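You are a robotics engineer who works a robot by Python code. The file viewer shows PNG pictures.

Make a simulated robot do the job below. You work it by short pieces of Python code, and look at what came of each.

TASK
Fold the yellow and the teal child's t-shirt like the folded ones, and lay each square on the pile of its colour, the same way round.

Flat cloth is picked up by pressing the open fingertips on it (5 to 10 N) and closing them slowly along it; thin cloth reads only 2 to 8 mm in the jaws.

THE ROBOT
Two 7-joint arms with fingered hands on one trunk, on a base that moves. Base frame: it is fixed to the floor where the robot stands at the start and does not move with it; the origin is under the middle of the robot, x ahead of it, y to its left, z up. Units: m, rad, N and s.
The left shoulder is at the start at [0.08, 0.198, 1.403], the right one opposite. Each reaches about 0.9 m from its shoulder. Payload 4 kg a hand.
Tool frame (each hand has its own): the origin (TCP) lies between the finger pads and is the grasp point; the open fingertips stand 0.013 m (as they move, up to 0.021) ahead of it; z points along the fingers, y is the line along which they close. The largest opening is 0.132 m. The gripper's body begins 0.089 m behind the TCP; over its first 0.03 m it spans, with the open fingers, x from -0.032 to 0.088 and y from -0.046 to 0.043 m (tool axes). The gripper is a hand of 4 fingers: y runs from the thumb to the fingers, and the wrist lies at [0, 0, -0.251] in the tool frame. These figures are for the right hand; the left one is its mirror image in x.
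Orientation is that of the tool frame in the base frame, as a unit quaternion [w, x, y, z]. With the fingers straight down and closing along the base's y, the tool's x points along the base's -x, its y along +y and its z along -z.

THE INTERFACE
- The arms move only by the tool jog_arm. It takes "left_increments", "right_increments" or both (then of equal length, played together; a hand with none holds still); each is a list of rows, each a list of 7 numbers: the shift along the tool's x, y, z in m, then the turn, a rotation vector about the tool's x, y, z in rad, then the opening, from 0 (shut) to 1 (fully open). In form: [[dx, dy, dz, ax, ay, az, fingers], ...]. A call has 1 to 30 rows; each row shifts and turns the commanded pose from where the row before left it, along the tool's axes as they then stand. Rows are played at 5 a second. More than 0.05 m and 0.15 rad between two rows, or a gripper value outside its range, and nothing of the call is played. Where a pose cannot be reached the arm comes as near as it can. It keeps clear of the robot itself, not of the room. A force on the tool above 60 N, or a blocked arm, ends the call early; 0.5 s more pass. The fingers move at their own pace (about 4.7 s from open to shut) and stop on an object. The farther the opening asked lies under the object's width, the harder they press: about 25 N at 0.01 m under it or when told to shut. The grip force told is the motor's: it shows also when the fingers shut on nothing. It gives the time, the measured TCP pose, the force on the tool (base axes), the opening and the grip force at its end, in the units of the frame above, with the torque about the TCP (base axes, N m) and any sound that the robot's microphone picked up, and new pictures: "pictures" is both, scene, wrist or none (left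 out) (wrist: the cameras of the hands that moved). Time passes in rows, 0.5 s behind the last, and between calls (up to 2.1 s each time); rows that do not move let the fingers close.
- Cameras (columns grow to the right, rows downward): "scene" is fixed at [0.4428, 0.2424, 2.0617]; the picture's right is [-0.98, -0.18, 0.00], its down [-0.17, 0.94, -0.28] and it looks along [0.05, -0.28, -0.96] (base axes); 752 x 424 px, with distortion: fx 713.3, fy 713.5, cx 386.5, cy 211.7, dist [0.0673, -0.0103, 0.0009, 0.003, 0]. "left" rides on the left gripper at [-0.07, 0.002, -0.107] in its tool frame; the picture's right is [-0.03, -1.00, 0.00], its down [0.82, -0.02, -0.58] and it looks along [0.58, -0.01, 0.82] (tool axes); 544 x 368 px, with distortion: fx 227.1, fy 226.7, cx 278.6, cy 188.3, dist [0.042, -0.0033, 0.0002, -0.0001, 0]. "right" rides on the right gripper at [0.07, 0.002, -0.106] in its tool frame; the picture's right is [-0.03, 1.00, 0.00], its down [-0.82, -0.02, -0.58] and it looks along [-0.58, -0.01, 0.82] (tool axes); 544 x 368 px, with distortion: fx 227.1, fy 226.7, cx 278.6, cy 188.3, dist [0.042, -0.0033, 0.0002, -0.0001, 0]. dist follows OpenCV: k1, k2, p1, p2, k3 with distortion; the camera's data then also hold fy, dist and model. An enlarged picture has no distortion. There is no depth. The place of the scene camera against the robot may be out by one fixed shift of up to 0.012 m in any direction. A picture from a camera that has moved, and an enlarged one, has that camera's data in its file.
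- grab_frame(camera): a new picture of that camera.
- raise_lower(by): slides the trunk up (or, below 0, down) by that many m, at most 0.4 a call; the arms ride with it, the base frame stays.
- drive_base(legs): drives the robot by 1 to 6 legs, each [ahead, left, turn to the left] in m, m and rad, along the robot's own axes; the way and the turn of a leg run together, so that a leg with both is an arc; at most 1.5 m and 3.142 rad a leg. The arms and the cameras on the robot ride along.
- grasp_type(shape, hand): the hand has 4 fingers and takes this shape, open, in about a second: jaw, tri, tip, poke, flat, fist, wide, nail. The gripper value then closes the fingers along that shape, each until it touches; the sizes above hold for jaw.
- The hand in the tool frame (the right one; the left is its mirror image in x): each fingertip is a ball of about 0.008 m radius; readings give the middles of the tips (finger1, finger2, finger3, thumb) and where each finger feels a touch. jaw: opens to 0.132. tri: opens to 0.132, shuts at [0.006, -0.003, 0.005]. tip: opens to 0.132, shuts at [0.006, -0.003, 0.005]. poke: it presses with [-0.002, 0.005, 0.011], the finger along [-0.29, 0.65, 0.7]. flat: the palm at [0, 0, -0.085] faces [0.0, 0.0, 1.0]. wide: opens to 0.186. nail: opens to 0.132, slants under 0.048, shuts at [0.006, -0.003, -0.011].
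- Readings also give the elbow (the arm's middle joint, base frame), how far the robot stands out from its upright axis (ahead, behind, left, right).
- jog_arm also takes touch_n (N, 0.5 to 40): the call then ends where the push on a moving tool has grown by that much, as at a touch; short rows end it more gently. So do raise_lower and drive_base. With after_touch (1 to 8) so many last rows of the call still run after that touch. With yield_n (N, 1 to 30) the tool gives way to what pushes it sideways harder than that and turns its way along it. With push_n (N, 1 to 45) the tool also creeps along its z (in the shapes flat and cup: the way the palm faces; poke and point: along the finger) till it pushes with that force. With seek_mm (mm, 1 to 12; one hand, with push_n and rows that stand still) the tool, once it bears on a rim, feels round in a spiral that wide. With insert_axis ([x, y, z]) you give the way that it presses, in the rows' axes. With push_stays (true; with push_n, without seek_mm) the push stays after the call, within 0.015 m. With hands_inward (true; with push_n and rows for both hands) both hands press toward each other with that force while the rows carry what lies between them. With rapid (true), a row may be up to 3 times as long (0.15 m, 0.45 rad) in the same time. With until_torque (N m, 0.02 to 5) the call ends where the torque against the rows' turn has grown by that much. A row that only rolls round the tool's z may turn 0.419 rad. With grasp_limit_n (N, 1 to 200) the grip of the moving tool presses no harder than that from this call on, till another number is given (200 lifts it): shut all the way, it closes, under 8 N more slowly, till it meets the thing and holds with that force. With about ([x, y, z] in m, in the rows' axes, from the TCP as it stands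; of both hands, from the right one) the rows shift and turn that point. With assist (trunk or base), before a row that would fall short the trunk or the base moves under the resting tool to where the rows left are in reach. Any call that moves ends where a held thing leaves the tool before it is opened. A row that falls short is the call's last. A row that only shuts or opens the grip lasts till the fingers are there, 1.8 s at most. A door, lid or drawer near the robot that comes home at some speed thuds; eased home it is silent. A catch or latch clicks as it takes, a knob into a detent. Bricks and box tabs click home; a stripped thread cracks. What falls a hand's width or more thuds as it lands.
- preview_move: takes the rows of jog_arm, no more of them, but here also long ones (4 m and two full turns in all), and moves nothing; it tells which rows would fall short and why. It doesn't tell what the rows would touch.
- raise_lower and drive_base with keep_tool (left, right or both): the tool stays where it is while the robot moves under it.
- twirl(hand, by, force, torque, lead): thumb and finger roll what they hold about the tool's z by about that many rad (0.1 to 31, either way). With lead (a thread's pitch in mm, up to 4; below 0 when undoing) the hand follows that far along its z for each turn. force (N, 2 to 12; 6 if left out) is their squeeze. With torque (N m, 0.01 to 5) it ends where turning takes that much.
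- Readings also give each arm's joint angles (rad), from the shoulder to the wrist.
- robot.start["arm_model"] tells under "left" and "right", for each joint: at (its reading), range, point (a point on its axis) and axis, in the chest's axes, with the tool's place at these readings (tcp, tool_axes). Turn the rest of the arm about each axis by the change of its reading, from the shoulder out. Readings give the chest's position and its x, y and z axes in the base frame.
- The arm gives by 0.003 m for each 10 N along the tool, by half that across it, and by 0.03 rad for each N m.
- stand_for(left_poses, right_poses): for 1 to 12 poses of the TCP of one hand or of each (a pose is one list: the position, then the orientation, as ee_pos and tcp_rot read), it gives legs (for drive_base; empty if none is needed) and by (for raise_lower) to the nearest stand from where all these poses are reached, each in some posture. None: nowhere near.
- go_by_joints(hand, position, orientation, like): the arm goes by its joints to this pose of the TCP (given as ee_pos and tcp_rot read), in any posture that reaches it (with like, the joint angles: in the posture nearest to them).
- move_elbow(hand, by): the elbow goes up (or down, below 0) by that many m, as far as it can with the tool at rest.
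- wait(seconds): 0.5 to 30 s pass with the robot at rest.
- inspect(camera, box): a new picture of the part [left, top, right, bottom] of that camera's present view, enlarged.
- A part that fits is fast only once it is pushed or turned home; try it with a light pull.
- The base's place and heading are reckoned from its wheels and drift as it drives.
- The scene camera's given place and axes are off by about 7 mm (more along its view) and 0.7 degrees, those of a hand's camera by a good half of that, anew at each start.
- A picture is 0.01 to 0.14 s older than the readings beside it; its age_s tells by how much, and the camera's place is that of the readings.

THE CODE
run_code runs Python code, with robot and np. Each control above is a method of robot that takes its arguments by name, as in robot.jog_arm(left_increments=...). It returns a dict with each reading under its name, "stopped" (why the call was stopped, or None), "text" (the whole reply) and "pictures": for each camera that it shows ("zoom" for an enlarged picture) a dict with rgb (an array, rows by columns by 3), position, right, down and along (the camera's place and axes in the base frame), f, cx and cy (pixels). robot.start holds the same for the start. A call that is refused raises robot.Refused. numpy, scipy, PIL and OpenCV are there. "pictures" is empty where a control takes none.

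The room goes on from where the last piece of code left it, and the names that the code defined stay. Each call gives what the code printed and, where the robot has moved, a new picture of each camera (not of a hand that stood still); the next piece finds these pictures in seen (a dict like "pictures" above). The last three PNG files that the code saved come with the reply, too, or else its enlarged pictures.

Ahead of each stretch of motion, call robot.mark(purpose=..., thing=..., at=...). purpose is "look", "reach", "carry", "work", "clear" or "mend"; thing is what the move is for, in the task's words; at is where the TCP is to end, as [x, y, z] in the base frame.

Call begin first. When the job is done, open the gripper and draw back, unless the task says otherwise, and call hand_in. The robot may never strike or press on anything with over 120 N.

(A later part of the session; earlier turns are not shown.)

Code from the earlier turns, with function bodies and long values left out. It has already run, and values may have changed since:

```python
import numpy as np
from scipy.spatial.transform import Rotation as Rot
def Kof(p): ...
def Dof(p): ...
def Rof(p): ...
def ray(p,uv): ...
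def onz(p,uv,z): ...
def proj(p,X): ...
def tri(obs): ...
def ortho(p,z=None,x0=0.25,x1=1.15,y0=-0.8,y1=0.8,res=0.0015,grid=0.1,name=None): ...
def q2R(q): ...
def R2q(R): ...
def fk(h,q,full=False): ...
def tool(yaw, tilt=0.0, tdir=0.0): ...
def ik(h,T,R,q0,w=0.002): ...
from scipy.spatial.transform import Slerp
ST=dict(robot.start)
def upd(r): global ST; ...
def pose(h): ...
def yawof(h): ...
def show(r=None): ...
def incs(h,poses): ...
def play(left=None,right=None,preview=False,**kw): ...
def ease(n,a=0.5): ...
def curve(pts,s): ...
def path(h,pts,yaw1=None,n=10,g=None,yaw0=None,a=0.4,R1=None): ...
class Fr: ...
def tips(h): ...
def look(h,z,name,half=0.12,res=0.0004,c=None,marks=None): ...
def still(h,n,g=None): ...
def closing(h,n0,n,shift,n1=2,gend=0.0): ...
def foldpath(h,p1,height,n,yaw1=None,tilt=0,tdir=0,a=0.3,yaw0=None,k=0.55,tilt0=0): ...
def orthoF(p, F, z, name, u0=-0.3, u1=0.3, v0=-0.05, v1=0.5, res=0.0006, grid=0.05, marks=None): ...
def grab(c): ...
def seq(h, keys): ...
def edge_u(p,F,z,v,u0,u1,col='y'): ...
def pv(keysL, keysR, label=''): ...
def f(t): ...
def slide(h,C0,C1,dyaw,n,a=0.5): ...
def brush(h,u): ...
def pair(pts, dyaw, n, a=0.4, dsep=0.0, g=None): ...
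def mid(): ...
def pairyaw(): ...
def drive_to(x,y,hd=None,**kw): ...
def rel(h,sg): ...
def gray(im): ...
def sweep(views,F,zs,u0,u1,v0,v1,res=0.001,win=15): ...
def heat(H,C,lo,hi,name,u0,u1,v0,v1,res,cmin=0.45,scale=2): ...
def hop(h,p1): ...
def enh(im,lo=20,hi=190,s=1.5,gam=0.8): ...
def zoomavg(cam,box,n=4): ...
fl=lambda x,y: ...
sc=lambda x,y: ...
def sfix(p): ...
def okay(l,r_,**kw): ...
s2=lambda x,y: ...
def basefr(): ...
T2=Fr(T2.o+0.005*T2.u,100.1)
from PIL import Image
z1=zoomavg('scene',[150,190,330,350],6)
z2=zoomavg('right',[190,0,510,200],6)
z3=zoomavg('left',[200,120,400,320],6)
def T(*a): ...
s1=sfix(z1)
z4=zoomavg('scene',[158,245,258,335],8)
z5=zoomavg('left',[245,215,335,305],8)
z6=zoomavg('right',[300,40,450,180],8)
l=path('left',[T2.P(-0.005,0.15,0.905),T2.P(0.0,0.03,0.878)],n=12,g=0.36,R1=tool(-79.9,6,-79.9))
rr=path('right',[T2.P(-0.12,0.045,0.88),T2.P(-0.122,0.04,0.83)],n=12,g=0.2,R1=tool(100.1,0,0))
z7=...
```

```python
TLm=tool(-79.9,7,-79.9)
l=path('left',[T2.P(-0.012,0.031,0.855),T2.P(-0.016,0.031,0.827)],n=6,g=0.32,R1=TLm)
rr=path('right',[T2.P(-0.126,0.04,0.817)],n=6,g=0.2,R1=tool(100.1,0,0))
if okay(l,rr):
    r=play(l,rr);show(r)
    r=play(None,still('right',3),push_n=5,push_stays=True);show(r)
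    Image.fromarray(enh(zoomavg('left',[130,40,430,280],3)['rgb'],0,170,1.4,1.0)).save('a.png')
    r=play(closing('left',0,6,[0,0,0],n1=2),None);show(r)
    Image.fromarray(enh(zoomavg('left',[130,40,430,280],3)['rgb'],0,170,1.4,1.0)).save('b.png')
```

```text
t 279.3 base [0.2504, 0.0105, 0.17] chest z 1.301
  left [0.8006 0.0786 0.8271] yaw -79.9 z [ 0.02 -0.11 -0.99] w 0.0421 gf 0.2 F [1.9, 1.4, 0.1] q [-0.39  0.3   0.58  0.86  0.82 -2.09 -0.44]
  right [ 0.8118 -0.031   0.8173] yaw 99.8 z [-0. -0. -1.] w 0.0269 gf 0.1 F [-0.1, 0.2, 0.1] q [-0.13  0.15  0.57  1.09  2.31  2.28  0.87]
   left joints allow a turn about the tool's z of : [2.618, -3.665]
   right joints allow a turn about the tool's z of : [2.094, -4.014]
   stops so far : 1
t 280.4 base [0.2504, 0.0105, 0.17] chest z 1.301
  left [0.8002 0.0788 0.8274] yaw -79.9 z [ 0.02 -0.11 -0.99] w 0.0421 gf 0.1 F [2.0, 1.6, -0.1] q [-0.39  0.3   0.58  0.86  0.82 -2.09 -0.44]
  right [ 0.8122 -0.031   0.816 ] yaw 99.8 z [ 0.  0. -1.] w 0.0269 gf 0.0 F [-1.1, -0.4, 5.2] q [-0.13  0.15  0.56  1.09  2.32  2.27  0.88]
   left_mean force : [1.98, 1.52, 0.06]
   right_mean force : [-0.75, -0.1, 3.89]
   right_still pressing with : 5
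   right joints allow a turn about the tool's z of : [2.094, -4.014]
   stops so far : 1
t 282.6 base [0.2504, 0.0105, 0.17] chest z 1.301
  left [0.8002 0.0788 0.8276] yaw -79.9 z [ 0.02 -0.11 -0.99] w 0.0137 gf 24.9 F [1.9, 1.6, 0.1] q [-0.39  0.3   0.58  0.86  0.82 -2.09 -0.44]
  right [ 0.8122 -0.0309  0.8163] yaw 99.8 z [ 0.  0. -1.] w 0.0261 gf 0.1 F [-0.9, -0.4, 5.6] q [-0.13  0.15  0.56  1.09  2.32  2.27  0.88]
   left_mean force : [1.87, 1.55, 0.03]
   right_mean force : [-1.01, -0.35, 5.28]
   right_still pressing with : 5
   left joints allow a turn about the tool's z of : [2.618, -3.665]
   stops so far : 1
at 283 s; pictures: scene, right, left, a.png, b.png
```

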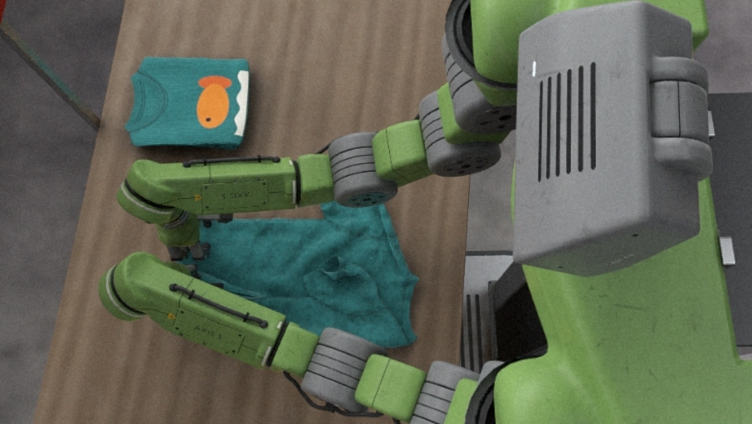

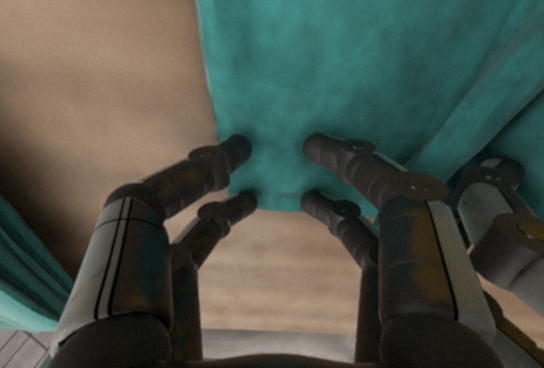

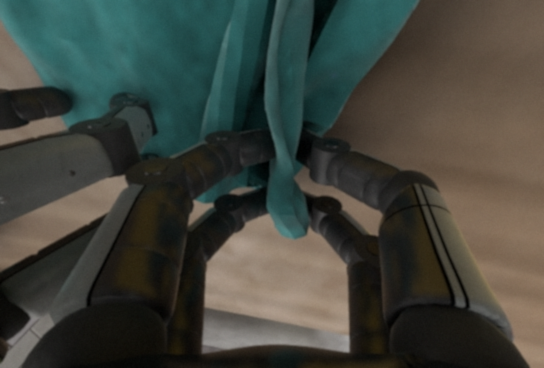

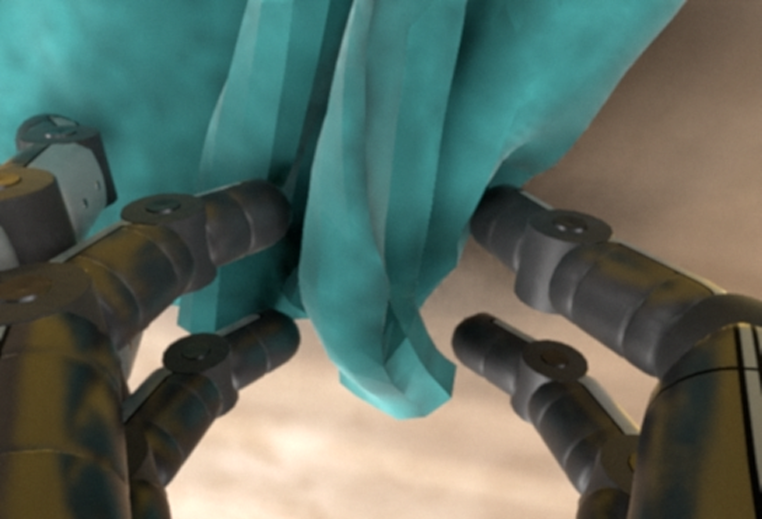

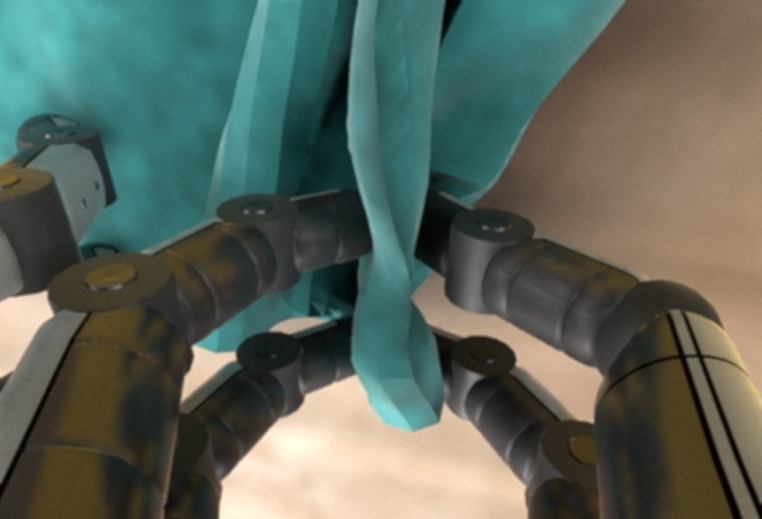

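```python
l=path('left',[T2.P(0.02,0.027,0.84),T2.P(0.078,0.022,0.836)],n=9,R1=tool(-79.9,3,-79.9))
if okay(l,None):
    r=play(l,None);show(r)
    Image.fromarray(enh(zoomavg('left',[60,0,500,300],3)['rgb'],0,170,1.6,1.0)).save('a.png')
    Image.fromarray(enh(zoomavg('right',[244,20,544,260],3)['rgb'],0,200,1.6,1.0)).save('b.png')
    Image.fromarray(enh(zoomavg('scene',[130,200,330,360],4)['rgb'],0,150,1.4,1.0)).save('c.png')
```

```text
t 284.9 base [0.2504, 0.0104, 0.17] chest z 1.301
  left [0.7944 0.1731 0.8361] yaw -79.8 z [ 0.01 -0.05 -1.  ] w 0.0133 gf 24.9 F [0.1, -0.7, 1.2] q [-0.24  0.22  0.66  0.9   0.84 -2.21 -0.53]
  right [ 0.8125 -0.0312  0.8163] yaw 99.8 z [ 0.  0. -1.] w 0.0277 gf 0.0 F [-0.3, -1.0, 5.3] q [-0.13  0.15  0.56  1.09  2.32  2.27  0.88]
   right_still pressing with : 5
   left joints allow a turn about the tool's z of : [2.443, -3.665]
   stops so far : 1
at 286 s; pictures: scene, left, a.png, b.png, c.png
```

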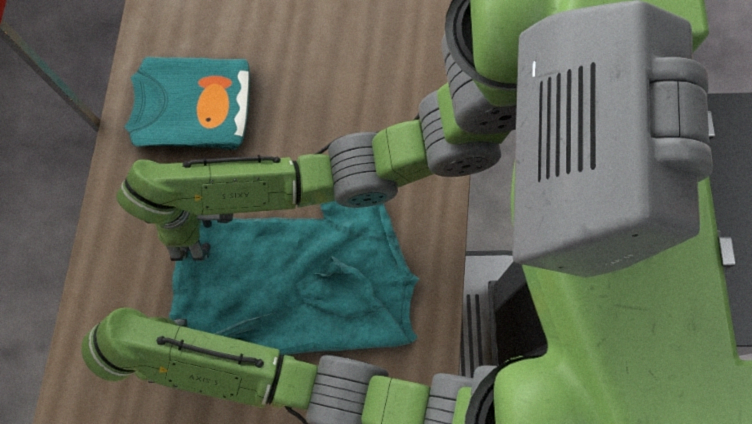

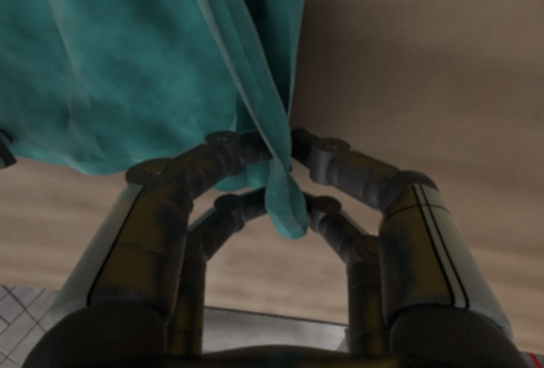

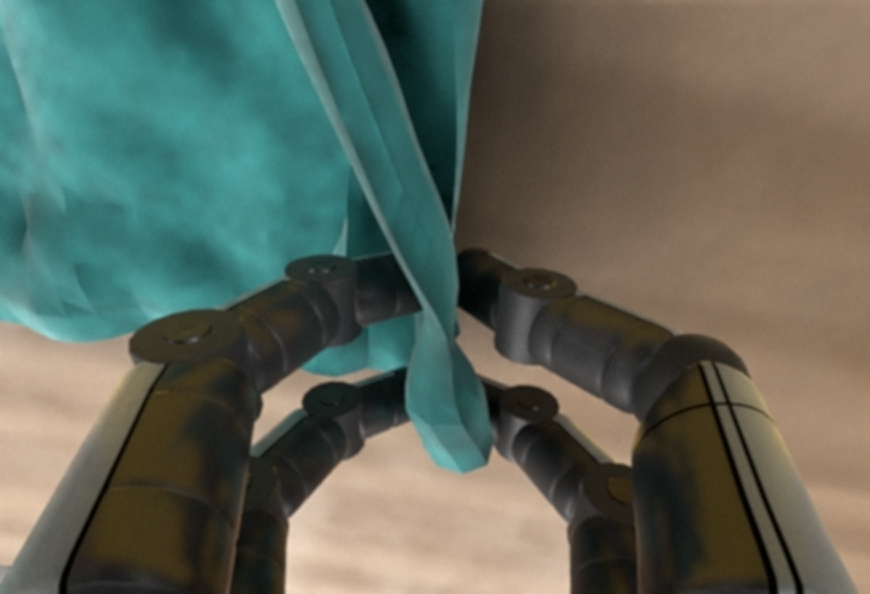

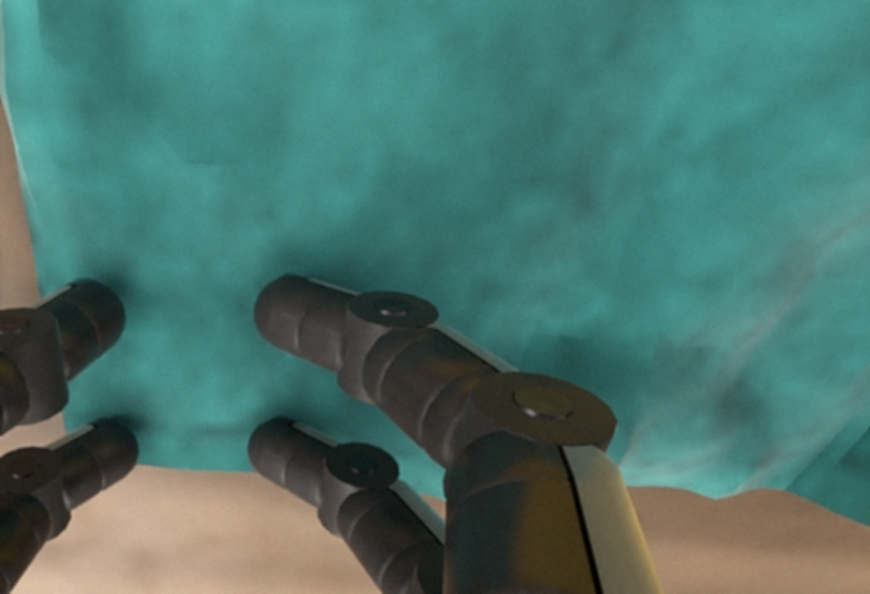

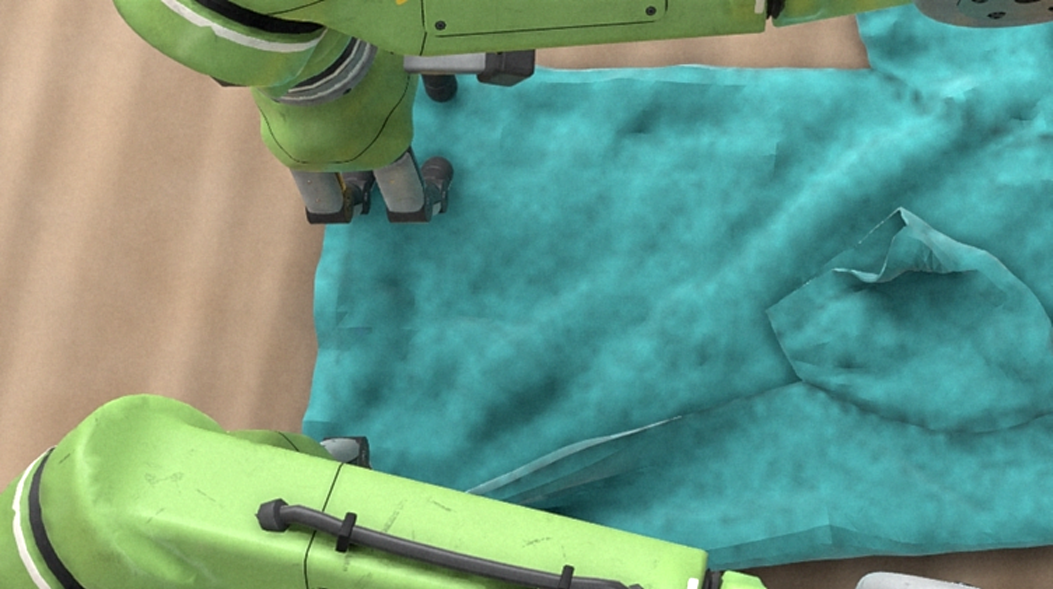

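```python
Image.fromarray(enh(zoomavg('left',[195,80,345,250],8)['rgb'],0,130,2.2,0.8)).save('a.png')
Image.fromarray(enh(zoomavg('right',[424,100,544,300],8)['rgb'],0,200,2.0,0.9)).save('b.png')
orthoF(grab('left'),T2,0.808,'c.png',-0.1,0.15,-0.05,0.15,res=0.0003,grid=0.02,marks=tips('left'))
```

```text
at 286 s; pictures: a.png, b.png, c.png
```

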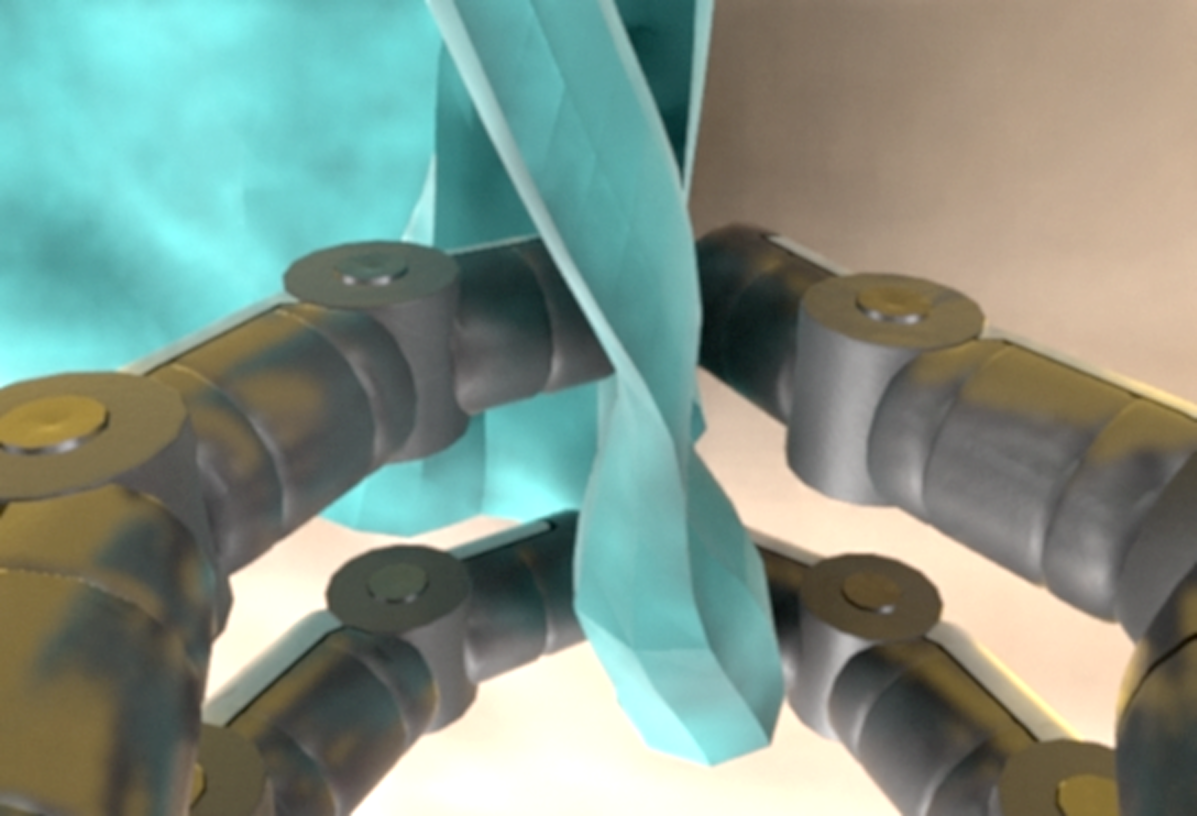

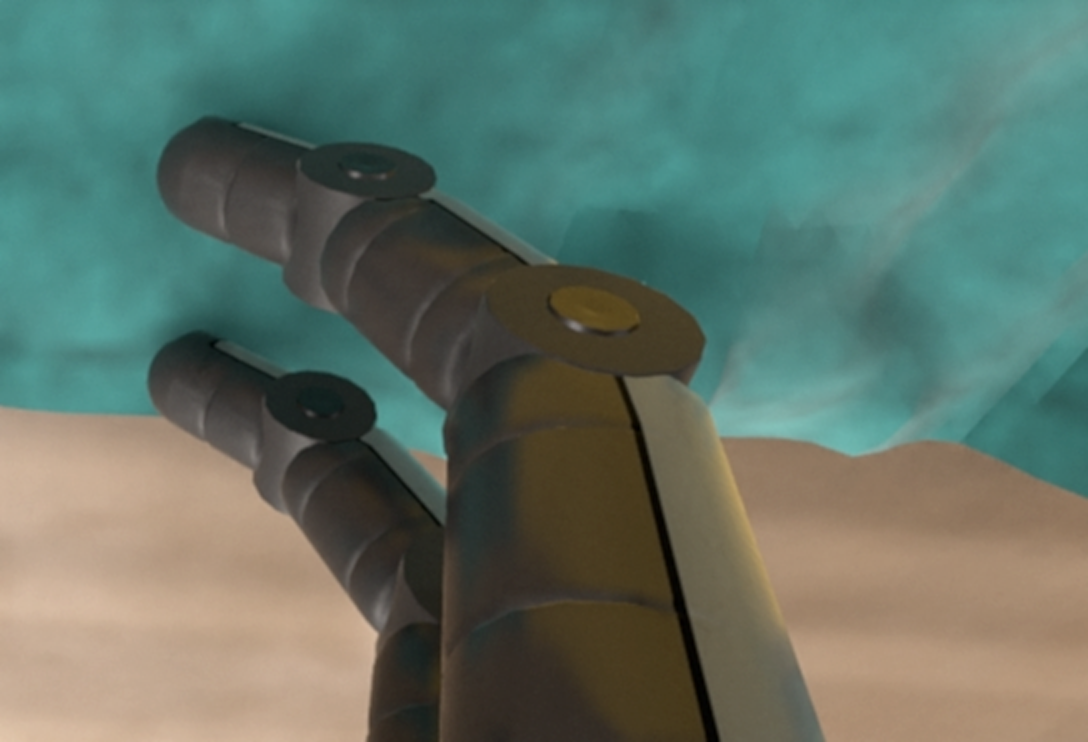

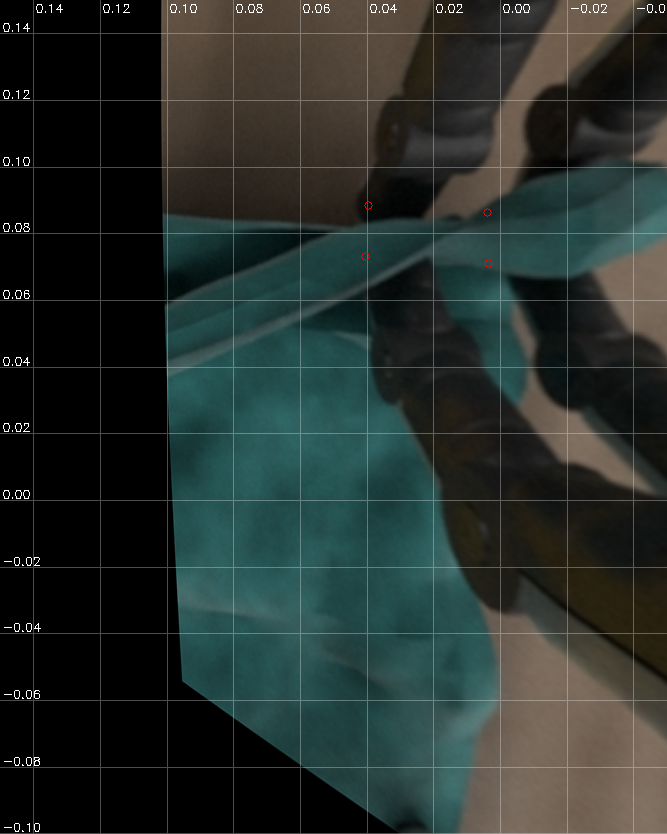

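```python
l=seq('left',[(5,T2.P(0.108,0.02,0.828),tool(-79.9,0,100.1),0)])
p0=l[-1][0]
for t in ease(9,0.3):
    u=0.108+(0.068-0.108)*(0.5-0.5*np.cos(np.pi*t));z=0.828+0.006*t+0.012*np.sin(np.pi*t)
    l.append((T2.P(u,0.02,z),tool(-79.9,20*t,100.1),0))
if okay(l,None):
    r=play(l,None);show(r)
    Image.fromarray(enh(zoomavg('left',[60,0,500,300],3)['rgb'],0,170,1.6,1.0)).save('a.png')
    Image.fromarray(enh(zoomavg('right',[244,20,544,260],3)['rgb'],0,200,1.6,1.0)).save('b.png')
    orthoF(grab('left'),T2,0.808,'c.png',-0.1,0.15,-0.05,0.15,res=0.0003,grid=0.02,marks=tips('left'))
```

```text
t 288.9 base [0.2504, 0.0105, 0.17] chest z 1.2974
  left [0.7983 0.1625 0.8335] yaw -80.0 z [-0.06  0.34 -0.94] w 0.0129 gf 25.0 F [-0.1, 0.6, 0.2] q [-0.44  0.42  0.54  0.71  0.5  -2.28 -0.36]
  right [ 0.8121 -0.0304  0.8155] yaw 99.8 z [ 0.  0. -1.] w 0.0203 gf 0.4 F [1.4, 0.5, 5.2] q [-0.13  0.15  0.57  1.09  2.31  2.28  0.87]
   right_still pressing with : 5
   left joints allow a turn about the tool's z of : [2.618, -3.491]
   stops so far : 1
at 289 s; pictures: scene, right, left, a.png, b.png, c.png
```

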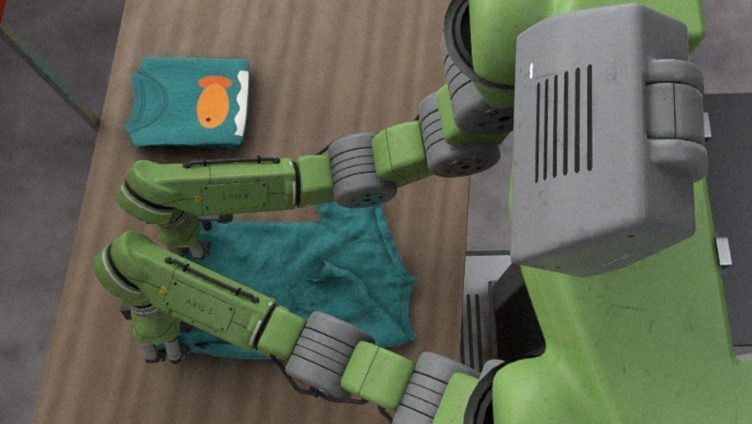

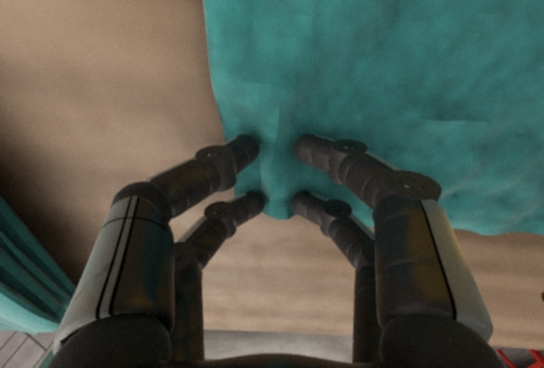

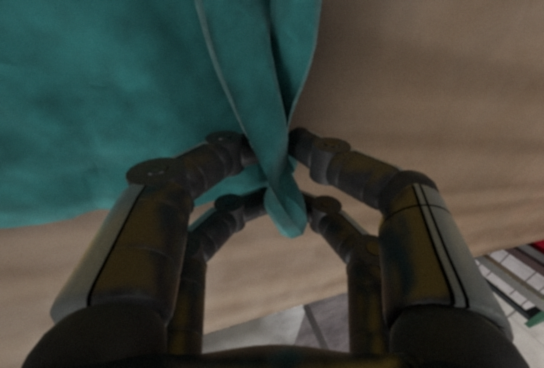

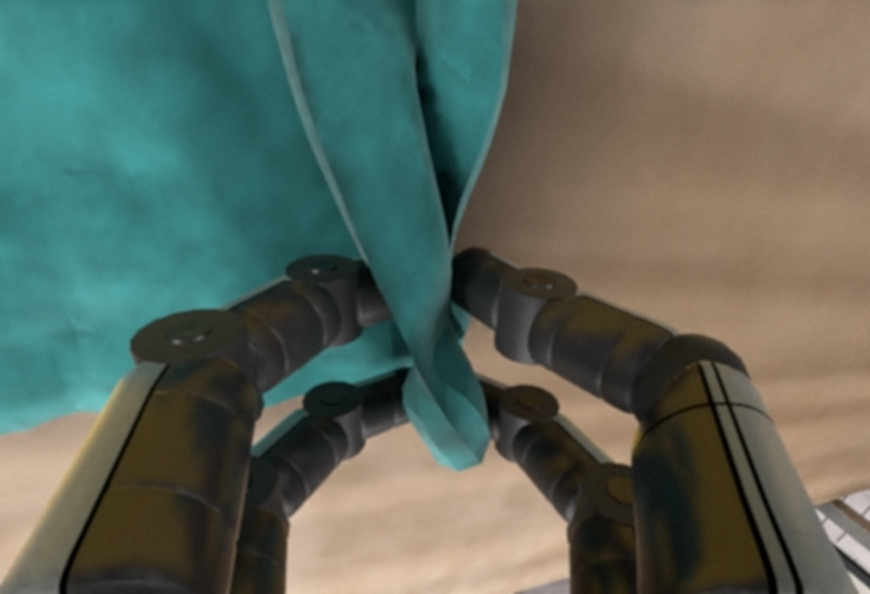

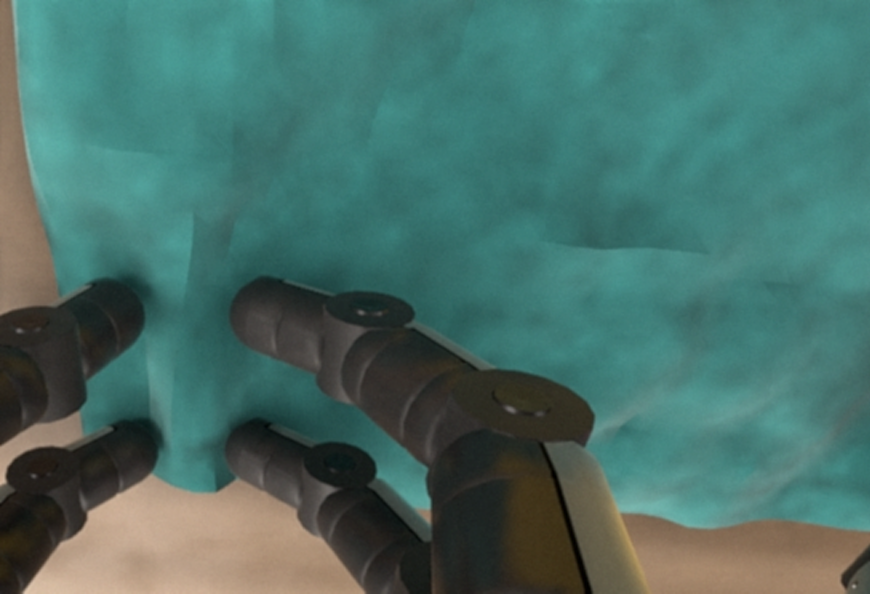

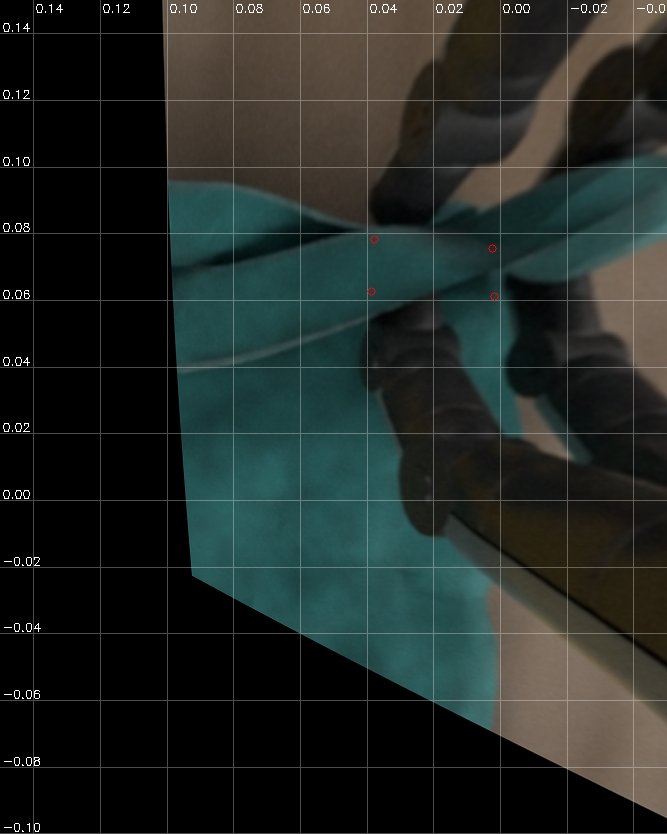

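```python
l=seq('left',[(5,T2.P(0.046,0.02,0.836),tool(-79.9,8,100.1),(0.29,))])
if okay(l,None):
    r=play(l,None);show(r)
    Image.fromarray(enh(zoomavg('left',[60,0,500,300],3)['rgb'],0,170,1.6,1.0)).save('a.png')
    orthoF(grab('left'),T2,0.815,'c.png',-0.1,0.15,-0.05,0.15,res=0.0003,grid=0.02,marks=tips('left'))
```

```text
t 290.3 base [0.2504, 0.0105, 0.17] chest z 1.2974
  left [0.8009 0.1422 0.8357] yaw -80.0 z [-0.03  0.14 -0.99] w 0.0374 gf 0.0 F [0.0, 0.7, 1.0] q [-0.39  0.35  0.61  0.77  0.67 -2.24 -0.4 ]
  right [ 0.8119 -0.0303  0.8155] yaw 99.8 z [ 0. -0. -1.] w 0.0203 gf 0.3 F [2.1, 0.4, 5.0] q [-0.13  0.15  0.57  1.1   2.31  2.28  0.87]
   right_still pressing with : 5
   left joints allow a turn about the tool's z of : [2.618, -3.491]
   stops so far : 1
at 290 s; pictures: scene, left, a.png, c.png
```

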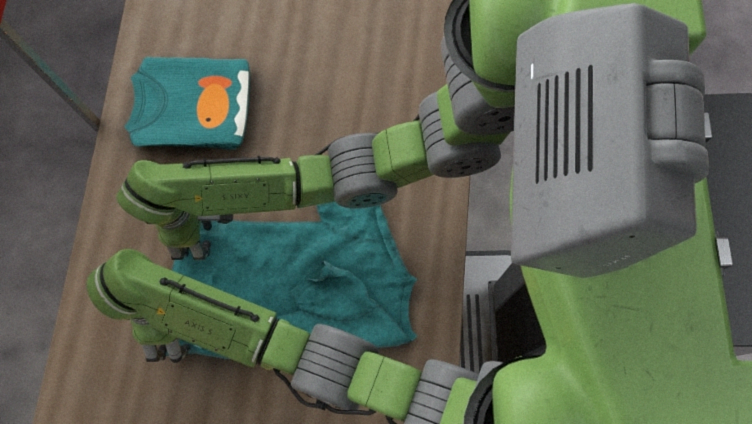

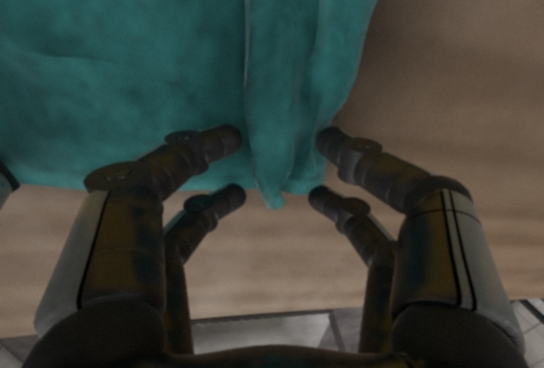

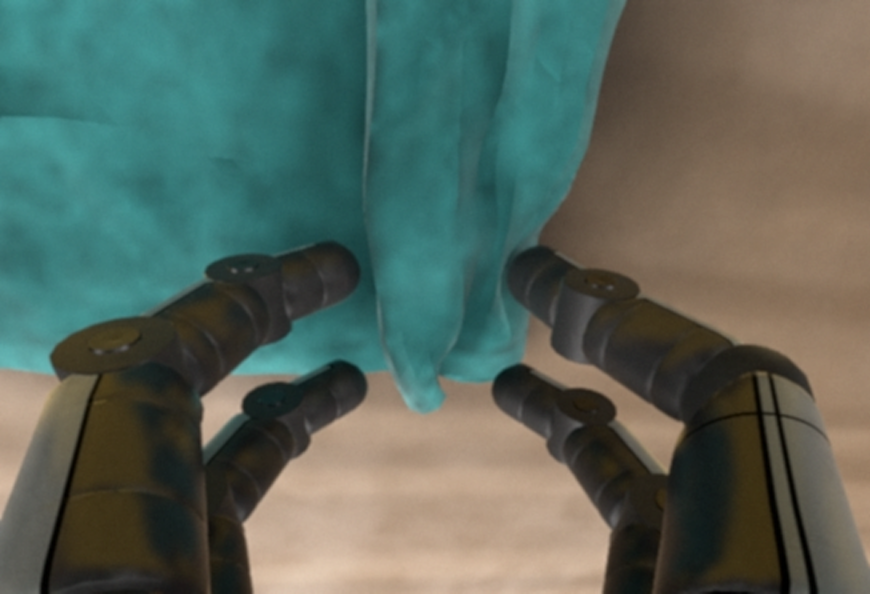

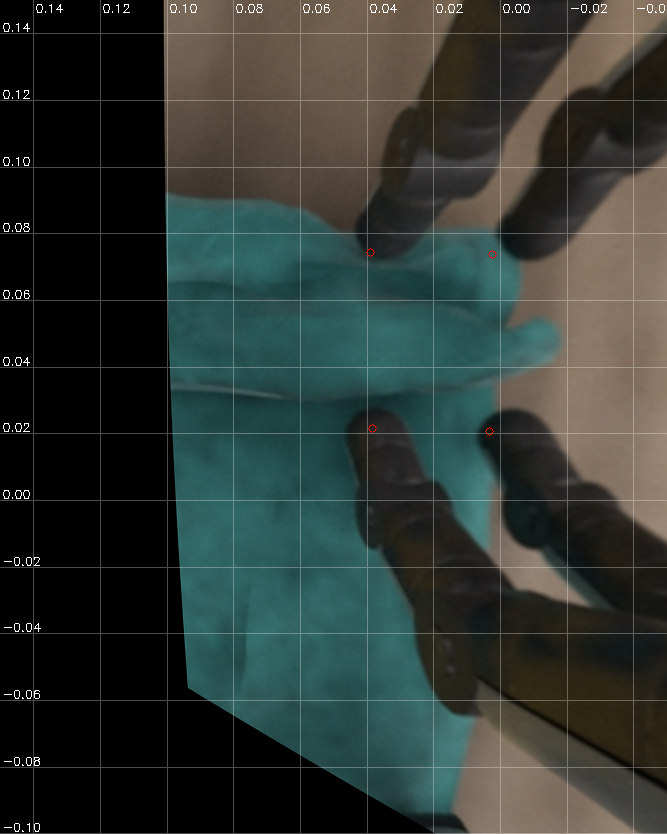

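```python
rr=path('right',[T2.P(-0.128,0.05,0.86),T2.P(-0.19,0.2,0.90),T2.P(-0.208,0.30,0.885)],n=16,g=0.28,R1=tool(100.1,0,0),a=0.25)
l=seq('left',[(2,T2.P(0.044,0.02,0.837),None,0.29),(4,T2.P(0.005,0.021,0.838),tool(-79.9,2,100.1),0.29)])
p_,R_=l[-1][0],l[-1][1]
P=curve([p_,T2.P(-0.04,0.023,0.862),T2.P(-0.128,0.028,0.868)],ease(10,0.3))
Rs=Slerp([0,1],Rot.from_matrix([R_,tool(-79.9,3,10)]))(np.clip(ease(10,0.3),0,1)).as_matrix()
l+=[(P[i],Rs[i],0.24) for i in range(10)]
print(robot.preview_move(left_increments=incs('left',l+[(T2.P(-0.134,0.028,0.84),tool(-79.9,2,10),0.24),(T2.P(-0.134,0.028,0.816),tool(-79.9,2,10),0.24)]),right_increments=incs('right',rr+[rr[-1]]*2))['text'])
```

```text
right hand would fall short: row 16 (row 16: the arm would meet the robot's body; short by 0.015 m and 0.0 rad; the last pose is in reach with the trunk moved by 0.05 m; with assist the robot looks for a place from which the rows are in reach)
left fingertips at the last pose, as now bent (base frame): [[0.813, -0.067, 0.81], [0.848, -0.061, 0.812], [0.839, -0.008, 0.812], [0.804, -0.014, 0.81]]
right fingertips at the last pose, as now bent (base frame): [[0.55, -0.146, 0.879], [0.585, -0.139, 0.879], [0.591, -0.172, 0.878], [0.556, -0.178, 0.878]]
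at 290 s; pictures: scene
```

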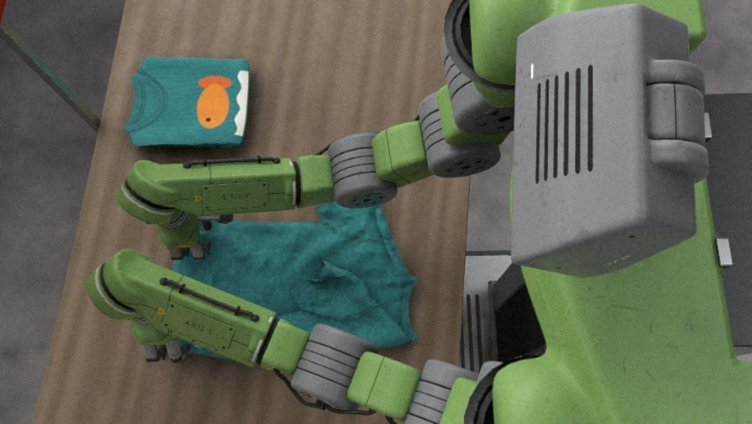

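```python
for tl,zz in((0,0.86),(6,0.87),(10,0.87)):
    rr=path('right',[T2.P(-0.128,0.05,0.86),T2.P(-0.185,0.19,0.885),T2.P(-0.208,0.30,zz)],n=16,g=0.28,R1=tool(100.1,tl,190),a=0.25)
    ex=[(T2.P(-0.208,0.305,0.84),tool(100.1,tl*0.6,190),0.28),(T2.P(-0.208,0.305,0.816),tool(100.1,tl*0.3,190),0.28)]
    print(tl,zz,okay(l+[l[-1]]*2,rr+ex))
```

```text
NOT OK: right hand would fall short: row 16 (row 16: the arm would meet the robot's body; short by 0.008 m and 0.0 rad; another posture of the arm reaches the last pose; with assist the robot looks for a place from which the rows are in reach)
0 0.86 False
NOT OK: right hand would fall short: row 17 (row 17: the arm would meet the robot's body; short by 0.031 m and 0.035 rad; another posture of the arm reaches the last pose; with assist the robot looks for a place from which the rows are in reach)
6 0.87 False
10 0.87 True
at 290 s; pictures: scene
```

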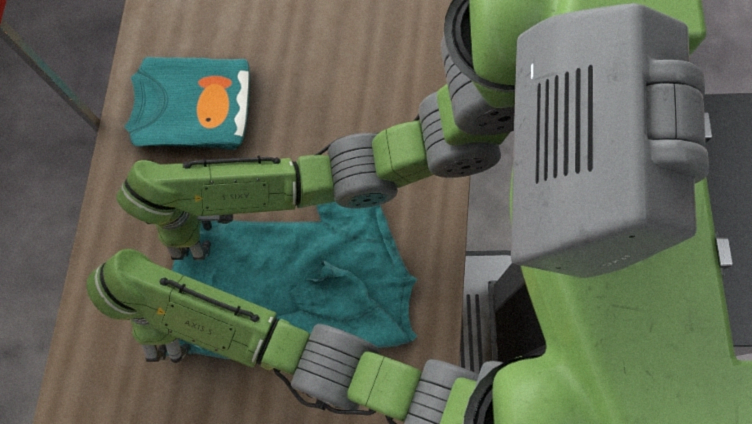

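```python
print(ST.keys() if isinstance(ST,dict) else type(ST))
print({k:np.round(v,3) for k,v in ST.items() if 'elbow' in k})
for vv in(0.305,0.32,0.335):
  for te in (0,3,6):
    rr=path('right',[T2.P(-0.128,0.05,0.86),T2.P(-0.185,0.19,0.885),T2.P(-0.208,vv-0.005,0.87)],n=16,g=0.28,R1=tool(100.1,10,190),a=0.25)
    ex=[(T2.P(-0.208,vv,0.84),tool(100.1,(10+te)/2,190),0.28),(T2.P(-0.208,vv,0.816),tool(100.1,te,190),0.28)]
    print(vv,te,okay(l+[l[-1]]*2,rr+ex))
```

```text
dict_keys(['stopped', 'text', 'time_s', 'left_ee_pos', 'left_tcp_rot', 'left_force', 'left_torque', 'left_gripper_width', 'left_finger_force', 'left_shape', 'left_fingertips', 'left_joint angles', 'left_elbow', 'right_ee_pos', 'right_tcp_rot', 'right_force', 'right_torque', 'right_gripper_width', 'right_finger_force', 'right_shape', 'right_fingertips', 'right_joint angles', 'right_elbow', 'trunk travel left (down, up)', 'robot x, y, heading', 'stands out', 'chest position', 'chest axes', 'pictures', 'arm_model', "left joints allow a turn about the tool's z of", "right joints allow a turn about the tool's z of", 'left_mean force', 'right_mean force', 'left_touch', 'stopped in row 14 (left hand)', 'right hand out of reach, approached as far as the arm can', 'stops so far', 'stopped in row 7 (right hand)', 'right_still pressing with'])
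{'left_elbow': array([0.506, 0.173, 1.073]), 'right_elbow': array([ 0.518, -0.121,  1.029])}
NOT OK: right hand would fall short: row 17 (row 17: the arm would meet the robot's body; short by 0.01 m and 0.035 rad; another posture of the arm reaches the last pose; with assist the robot looks for a place from which the rows are in reach)
0.305 0 False
0.305 3 True
0.305 6 True
NOT OK: right hand would fall short: row 16, 18 (row 16: the arm would meet the robot's body; short by 0.005 m and 0.0 rad; the last pose is in reach with the trunk moved by 0.05 m; with assist the robot looks for a place from which the rows are in reach)
0.32 0 False
NOT OK: right hand would fall short: row 16 (row 16: the arm would meet the robot's body; short by 0.005 m and 0.0 rad; another posture of the arm reaches the last pose; with assist the robot looks for a place from which the rows are in reach)
0.32 3 False
NOT OK: right hand would fall short: row 16 (row 16: the arm would meet the robot's body; short by 0.005 m and 0.0 rad; another posture of the arm reaches the last pose; with assist the robot looks for a place from which the rows are in reach)
0.32 6 False
NOT OK: right hand would fall short: row 16, 18 (row 16: the arm would meet the robot's body; short by 0.017 m and 0.0 rad; no clear posture reaches the last pose from here; it does with the base 0.0 m ahead and 0.1 to the left; it does with the tool turned by [-0.262, -0.052, 0.0] rad about the base axes; with assist the robot looks for a place from which the rows are in reach)
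0.335 0 False
NOT OK: right hand would fall short: row 16, 18 (row 16: the arm would meet the robot's body; short by 0.017 m and 0.0 rad; the last pose is in reach with the trunk moved by 0.1 m; with assist the robot looks for a place from which the rows are in reach)
0.335 3 False
NOT OK: right hand would fall short: row 16 (row 16: the arm would meet the robot's body; short by 0.017 m and 0.0 rad; the last pose is in reach with the trunk moved by 0.05 m; with assist the robot looks for a place from which the rows are in reach)
0.335 6 False
at 290 s; pictures: scene
```

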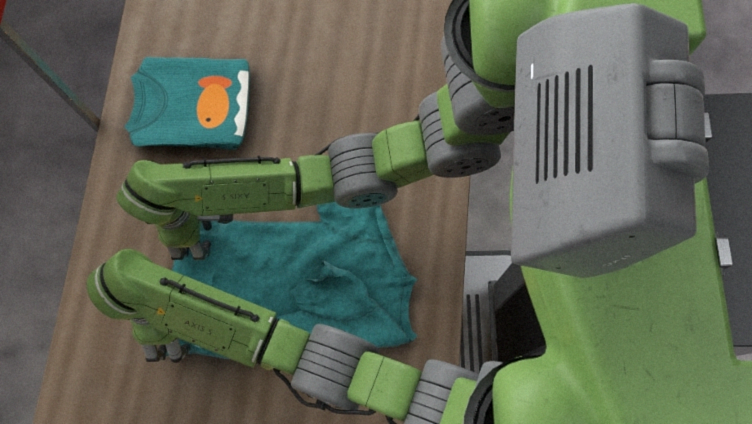

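```python
robot.mark(purpose='reach',thing="teal t-shirt's right sleeve and right hem corner",at=[float(x) for x in T2.P(-0.208,0.305,0.818)])
r=upd(robot.move_elbow(hand='right',by=0.06));show(r);print(ST['right_elbow'])
for vv in(0.305,0.32,0.335):
  for tl,te in ((0,0),(8,0)):
    rr=path('right',[T2.P(-0.128,0.05,0.86),T2.P(-0.185,0.19,0.885),T2.P(-0.208,vv-0.005,0.875)],n=16,g=0.28,R1=tool(100.1,tl,190),a=0.25)
    ex=[(T2.P(-0.208,vv,0.84),tool(100.1,(tl+te)/2,190),0.28),(T2.P(-0.208,vv,0.816),tool(100.1,te,190),0.28)]
    print(vv,tl,te,okay(l+[l[-1]]*2,rr+ex))
```

```text
t 291.3 base [0.2504, 0.0104, 0.17] chest z 1.3019
  left [0.8007 0.1418 0.8361] yaw -80.0 z [-0.03  0.14 -0.99] w 0.0378 gf 0.1 F [0.0, 0.8, 0.4] q [-0.39  0.36  0.56  0.81  0.67 -2.24 -0.4 ]
  right [ 0.812  -0.0303  0.8155] yaw 99.8 z [ 0. -0. -1.] w 0.0199 gf 0.4 F [0.4, 0.2, 7.0] q [-0.13  0.13  0.61  1.05  2.34  2.24  0.9 ]
   stops so far : 1
[0.518, -0.121, 1.036]
NOT OK: right hand would fall short: row 16 (row 16: the arm would meet the robot's body; short by 0.011 m and 0.0 rad; another posture of the arm reaches the last pose; with assist the robot looks for a place from which the rows are in reach)
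0.305 0 0 False
NOT OK: right hand would fall short: row 17 (row 17: the arm would meet the robot's body; short by 0.01 m and 0.017 rad; another posture of the arm reaches the last pose; with assist the robot looks for a place from which the rows are in reach)
0.305 8 0 False
NOT OK: right hand would fall short: row 15, 16 (row 15: the arm would meet the robot's body; short by 0.006 m and 0.0 rad; the last pose is in reach with the trunk moved by 0.05 m; with assist the robot looks for a place from which the rows are in reach)
0.32 0 0 False
NOT OK: right hand would fall short: row 16, 18 (row 16: the arm would meet the robot's body; short by 0.008 m and 0.0 rad; the last pose is in reach with the trunk moved by 0.05 m; with assist the robot looks for a place from which the rows are in reach)
0.32 8 0 False
NOT OK: right hand would fall short: row 15, 16 (row 15: the arm would meet the robot's body; short by 0.016 m and 0.0 rad; no clear posture reaches the last pose from here; it does with the base 0.0 m ahead and 0.1 to the left; it does with the tool turned by [-0.262, -0.052, 0.0] rad about the base axes; with assist the robot looks for a place from which the rows are in reach)
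0.335 0 0 False
NOT OK: right hand would fall short: row 15, 16, 18 (row 15: the arm would meet the robot's body; short by 0.005 m and 0.0 rad; no clear posture reaches the last pose from here; it does with the base 0.0 m ahead and 0.1 to the left; it does with the tool turned by [-0.262, -0.052, 0.0] rad about the base axes; with assist the robot looks for a place from which the rows are in reach)
0.335 8 0 False
at 291 s; pictures: scene
```

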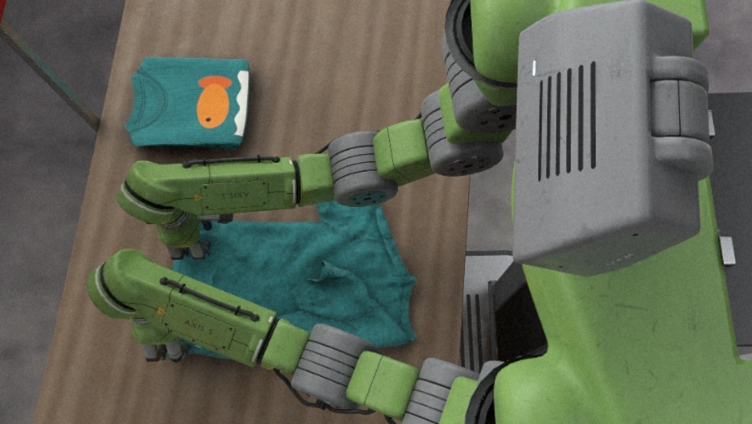

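```python
def pre(rows,dth):
    c=np.r_[ST['robot x, y, heading'][:2],0];Rz=Rot.from_euler('z',-dth).as_matrix()
    return [(c+Rz@(p-c),Rz@R,g) for p,R,g in rows]
def mk(h,p0,R0,pts,R1,n,g,a=0.3):
    s=ease(n,a);P=curve([p0]+[np.array(x,float) for x in pts],s);Rs=Slerp([0,1],Rot.from_matrix([R0,R1]))(np.clip(s,0,1)).as_matrix()
    return [(P[i],Rs[i],g) for i in range(n)]
for dth in(-0.15,-0.22):
    hr=pre([(T2.P(-0.208,0.30,0.878),tool(100.1,4,190),0.28)],dth)[0]
    hl=pre([(T2.P(-0.132,0.03,0.866),tool(-79.9),0.22)],dth)[0]
    rr=path('right',[T2.P(-0.127,0.05,0.858),T2.P(-0.15,0.17,0.885),hr[0]],n=13,g=0.28,R1=hr[1],a=0.25)
    l=seq('left',[(2,T2.P(0.044,0.02,0.837),None,0.29),(4,T2.P(0.005,0.021,0.838),tool(-79.9,2,100.1),0.29)])
    l+=mk('left',l[-1][0],l[-1][1],[T2.P(-0.01,0.021,0.85),hl[0]],hl[1],7,0.22)
    exr=[(T2.P(-0.208,0.31,0.816),tool(100.1),0.28)];exl=[(T2.P(-0.138,0.028,0.816),tool(-79.9),0.22)]
    for t in np.linspace(0.125,1,8):
        f=0.55*(0.5-0.5*np.cos(np.pi*t))+0.45*t
        exr.append((T2.P(-0.208+0.238*f,0.31,0.816+0.02*f+0.09*np.sin(np.pi*t)),tool(100.1,16*t,72),0))
        exl.append((T2.P(-0.138+0.07*f,0.028,0.816+0.016*f+0.025*np.sin(np.pi*t)),tool(-79.9,20*t,-79.9),0))
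    exr.append((T2.P(0.07,0.31,0.835),tool(100.1,17,72),0));exl.append((T2.P(-0.01,0.028,0.838),tool(-79.9,2,-79.9),0))
    print(dth,T2.inv(hr[0]),T2.inv(hl[0]),okay(l+pre(exl,dth),rr+pre(exr,dth)))
```

```text
-0.15 [-0.1628  0.2701] [-0.0473  0.0145] True
-0.22 [-0.1403  0.2585] [-0.0072  0.0116] True
at 291 s; pictures: scene
```

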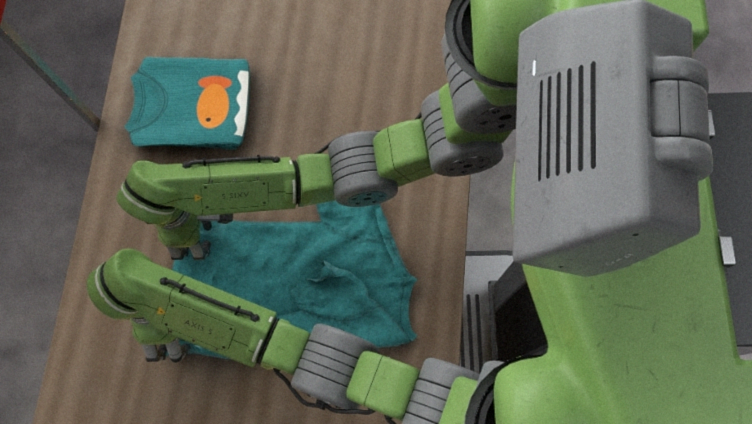

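```python
dth=-0.15
hr=pre([(T2.P(-0.208,0.30,0.878),tool(100.1,4,190),0.28)],dth)[0]
hl=pre([(T2.P(-0.132,0.03,0.866),tool(-79.9),0.22)],dth)[0]
rr=path('right',[T2.P(-0.127,0.05,0.858),T2.P(-0.15,0.17,0.885),hr[0]],n=13,g=0.28,R1=hr[1],a=0.25)
l=seq('left',[(2,T2.P(0.044,0.02,0.837),None,0.29),(4,T2.P(0.005,0.021,0.838),tool(-79.9,2,100.1),0.29)])
l+=mk('left',l[-1][0],l[-1][1],[T2.P(-0.01,0.021,0.85),hl[0]],hl[1],7,0.22)
if okay(l,rr):
    r=play(l,rr);show(r)
    if not r['stopped']:
        r=upd(robot.drive_base(legs=[[0,0,dth]]));show(r)
        orthoF(sfix(grab('scene')),T2,0.805,'s.png',-0.35,0.2,-0.1,0.5)
        orthoF(grab('left'),T2,0.806,'l.png',-0.22,0.12,-0.05,0.15,res=0.0003,grid=0.02,marks=tips('left'))
        orthoF(grab('right'),T2,0.806,'r.png',-0.3,0.0,0.15,0.42,res=0.0003,grid=0.02,marks=tips('right'))
```

```text
t 295.0 base [0.2504, 0.0105, 0.17] chest z 1.3045
  left [0.8242 0.0502 0.8656] yaw -71.4 z [-0. -0. -1.] w 0.0296 gf 0.1 F [-0.3, 0.7, 0.3] q [-0.48  0.52  0.51  0.71  0.75 -2.15 -0.18]
  right [ 0.5918 -0.1084  0.8759] yaw 109.0 z [-0.07 -0.02 -1.  ] w 0.0363 gf 0.1 F [0.6, -0.3, 0.7] q [-0.1  -0.88  1.19  1.63  1.98  2.71  0.35]
   left joints allow a turn about the tool's z of : [2.793, -3.316]
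   right joints allow a turn about the tool's z of : [2.793, -3.491]
   stops so far : 1
t 296.2 base [0.2509, 0.011, 0.027] chest z 1.3045
  left [ 0.8241 -0.0334  0.8654] yaw -79.8 z [-0. -0. -1.] w 0.0296 gf 0.2 F [-0.7, 0.6, -0.3] q [-0.48  0.52  0.51  0.71  0.75 -2.15 -0.19]
  right [ 0.5706 -0.1565  0.8764] yaw 100.4 z [-0.07 -0.01 -1.  ] w 0.0363 gf 0.2 F [0.6, 0.2, 0.3] q [-0.1  -0.88  1.2   1.64  1.98  2.71  0.35]
   stops so far : 1
at 296 s; pictures: scene, right, left, s.png, l.png, r.png
```

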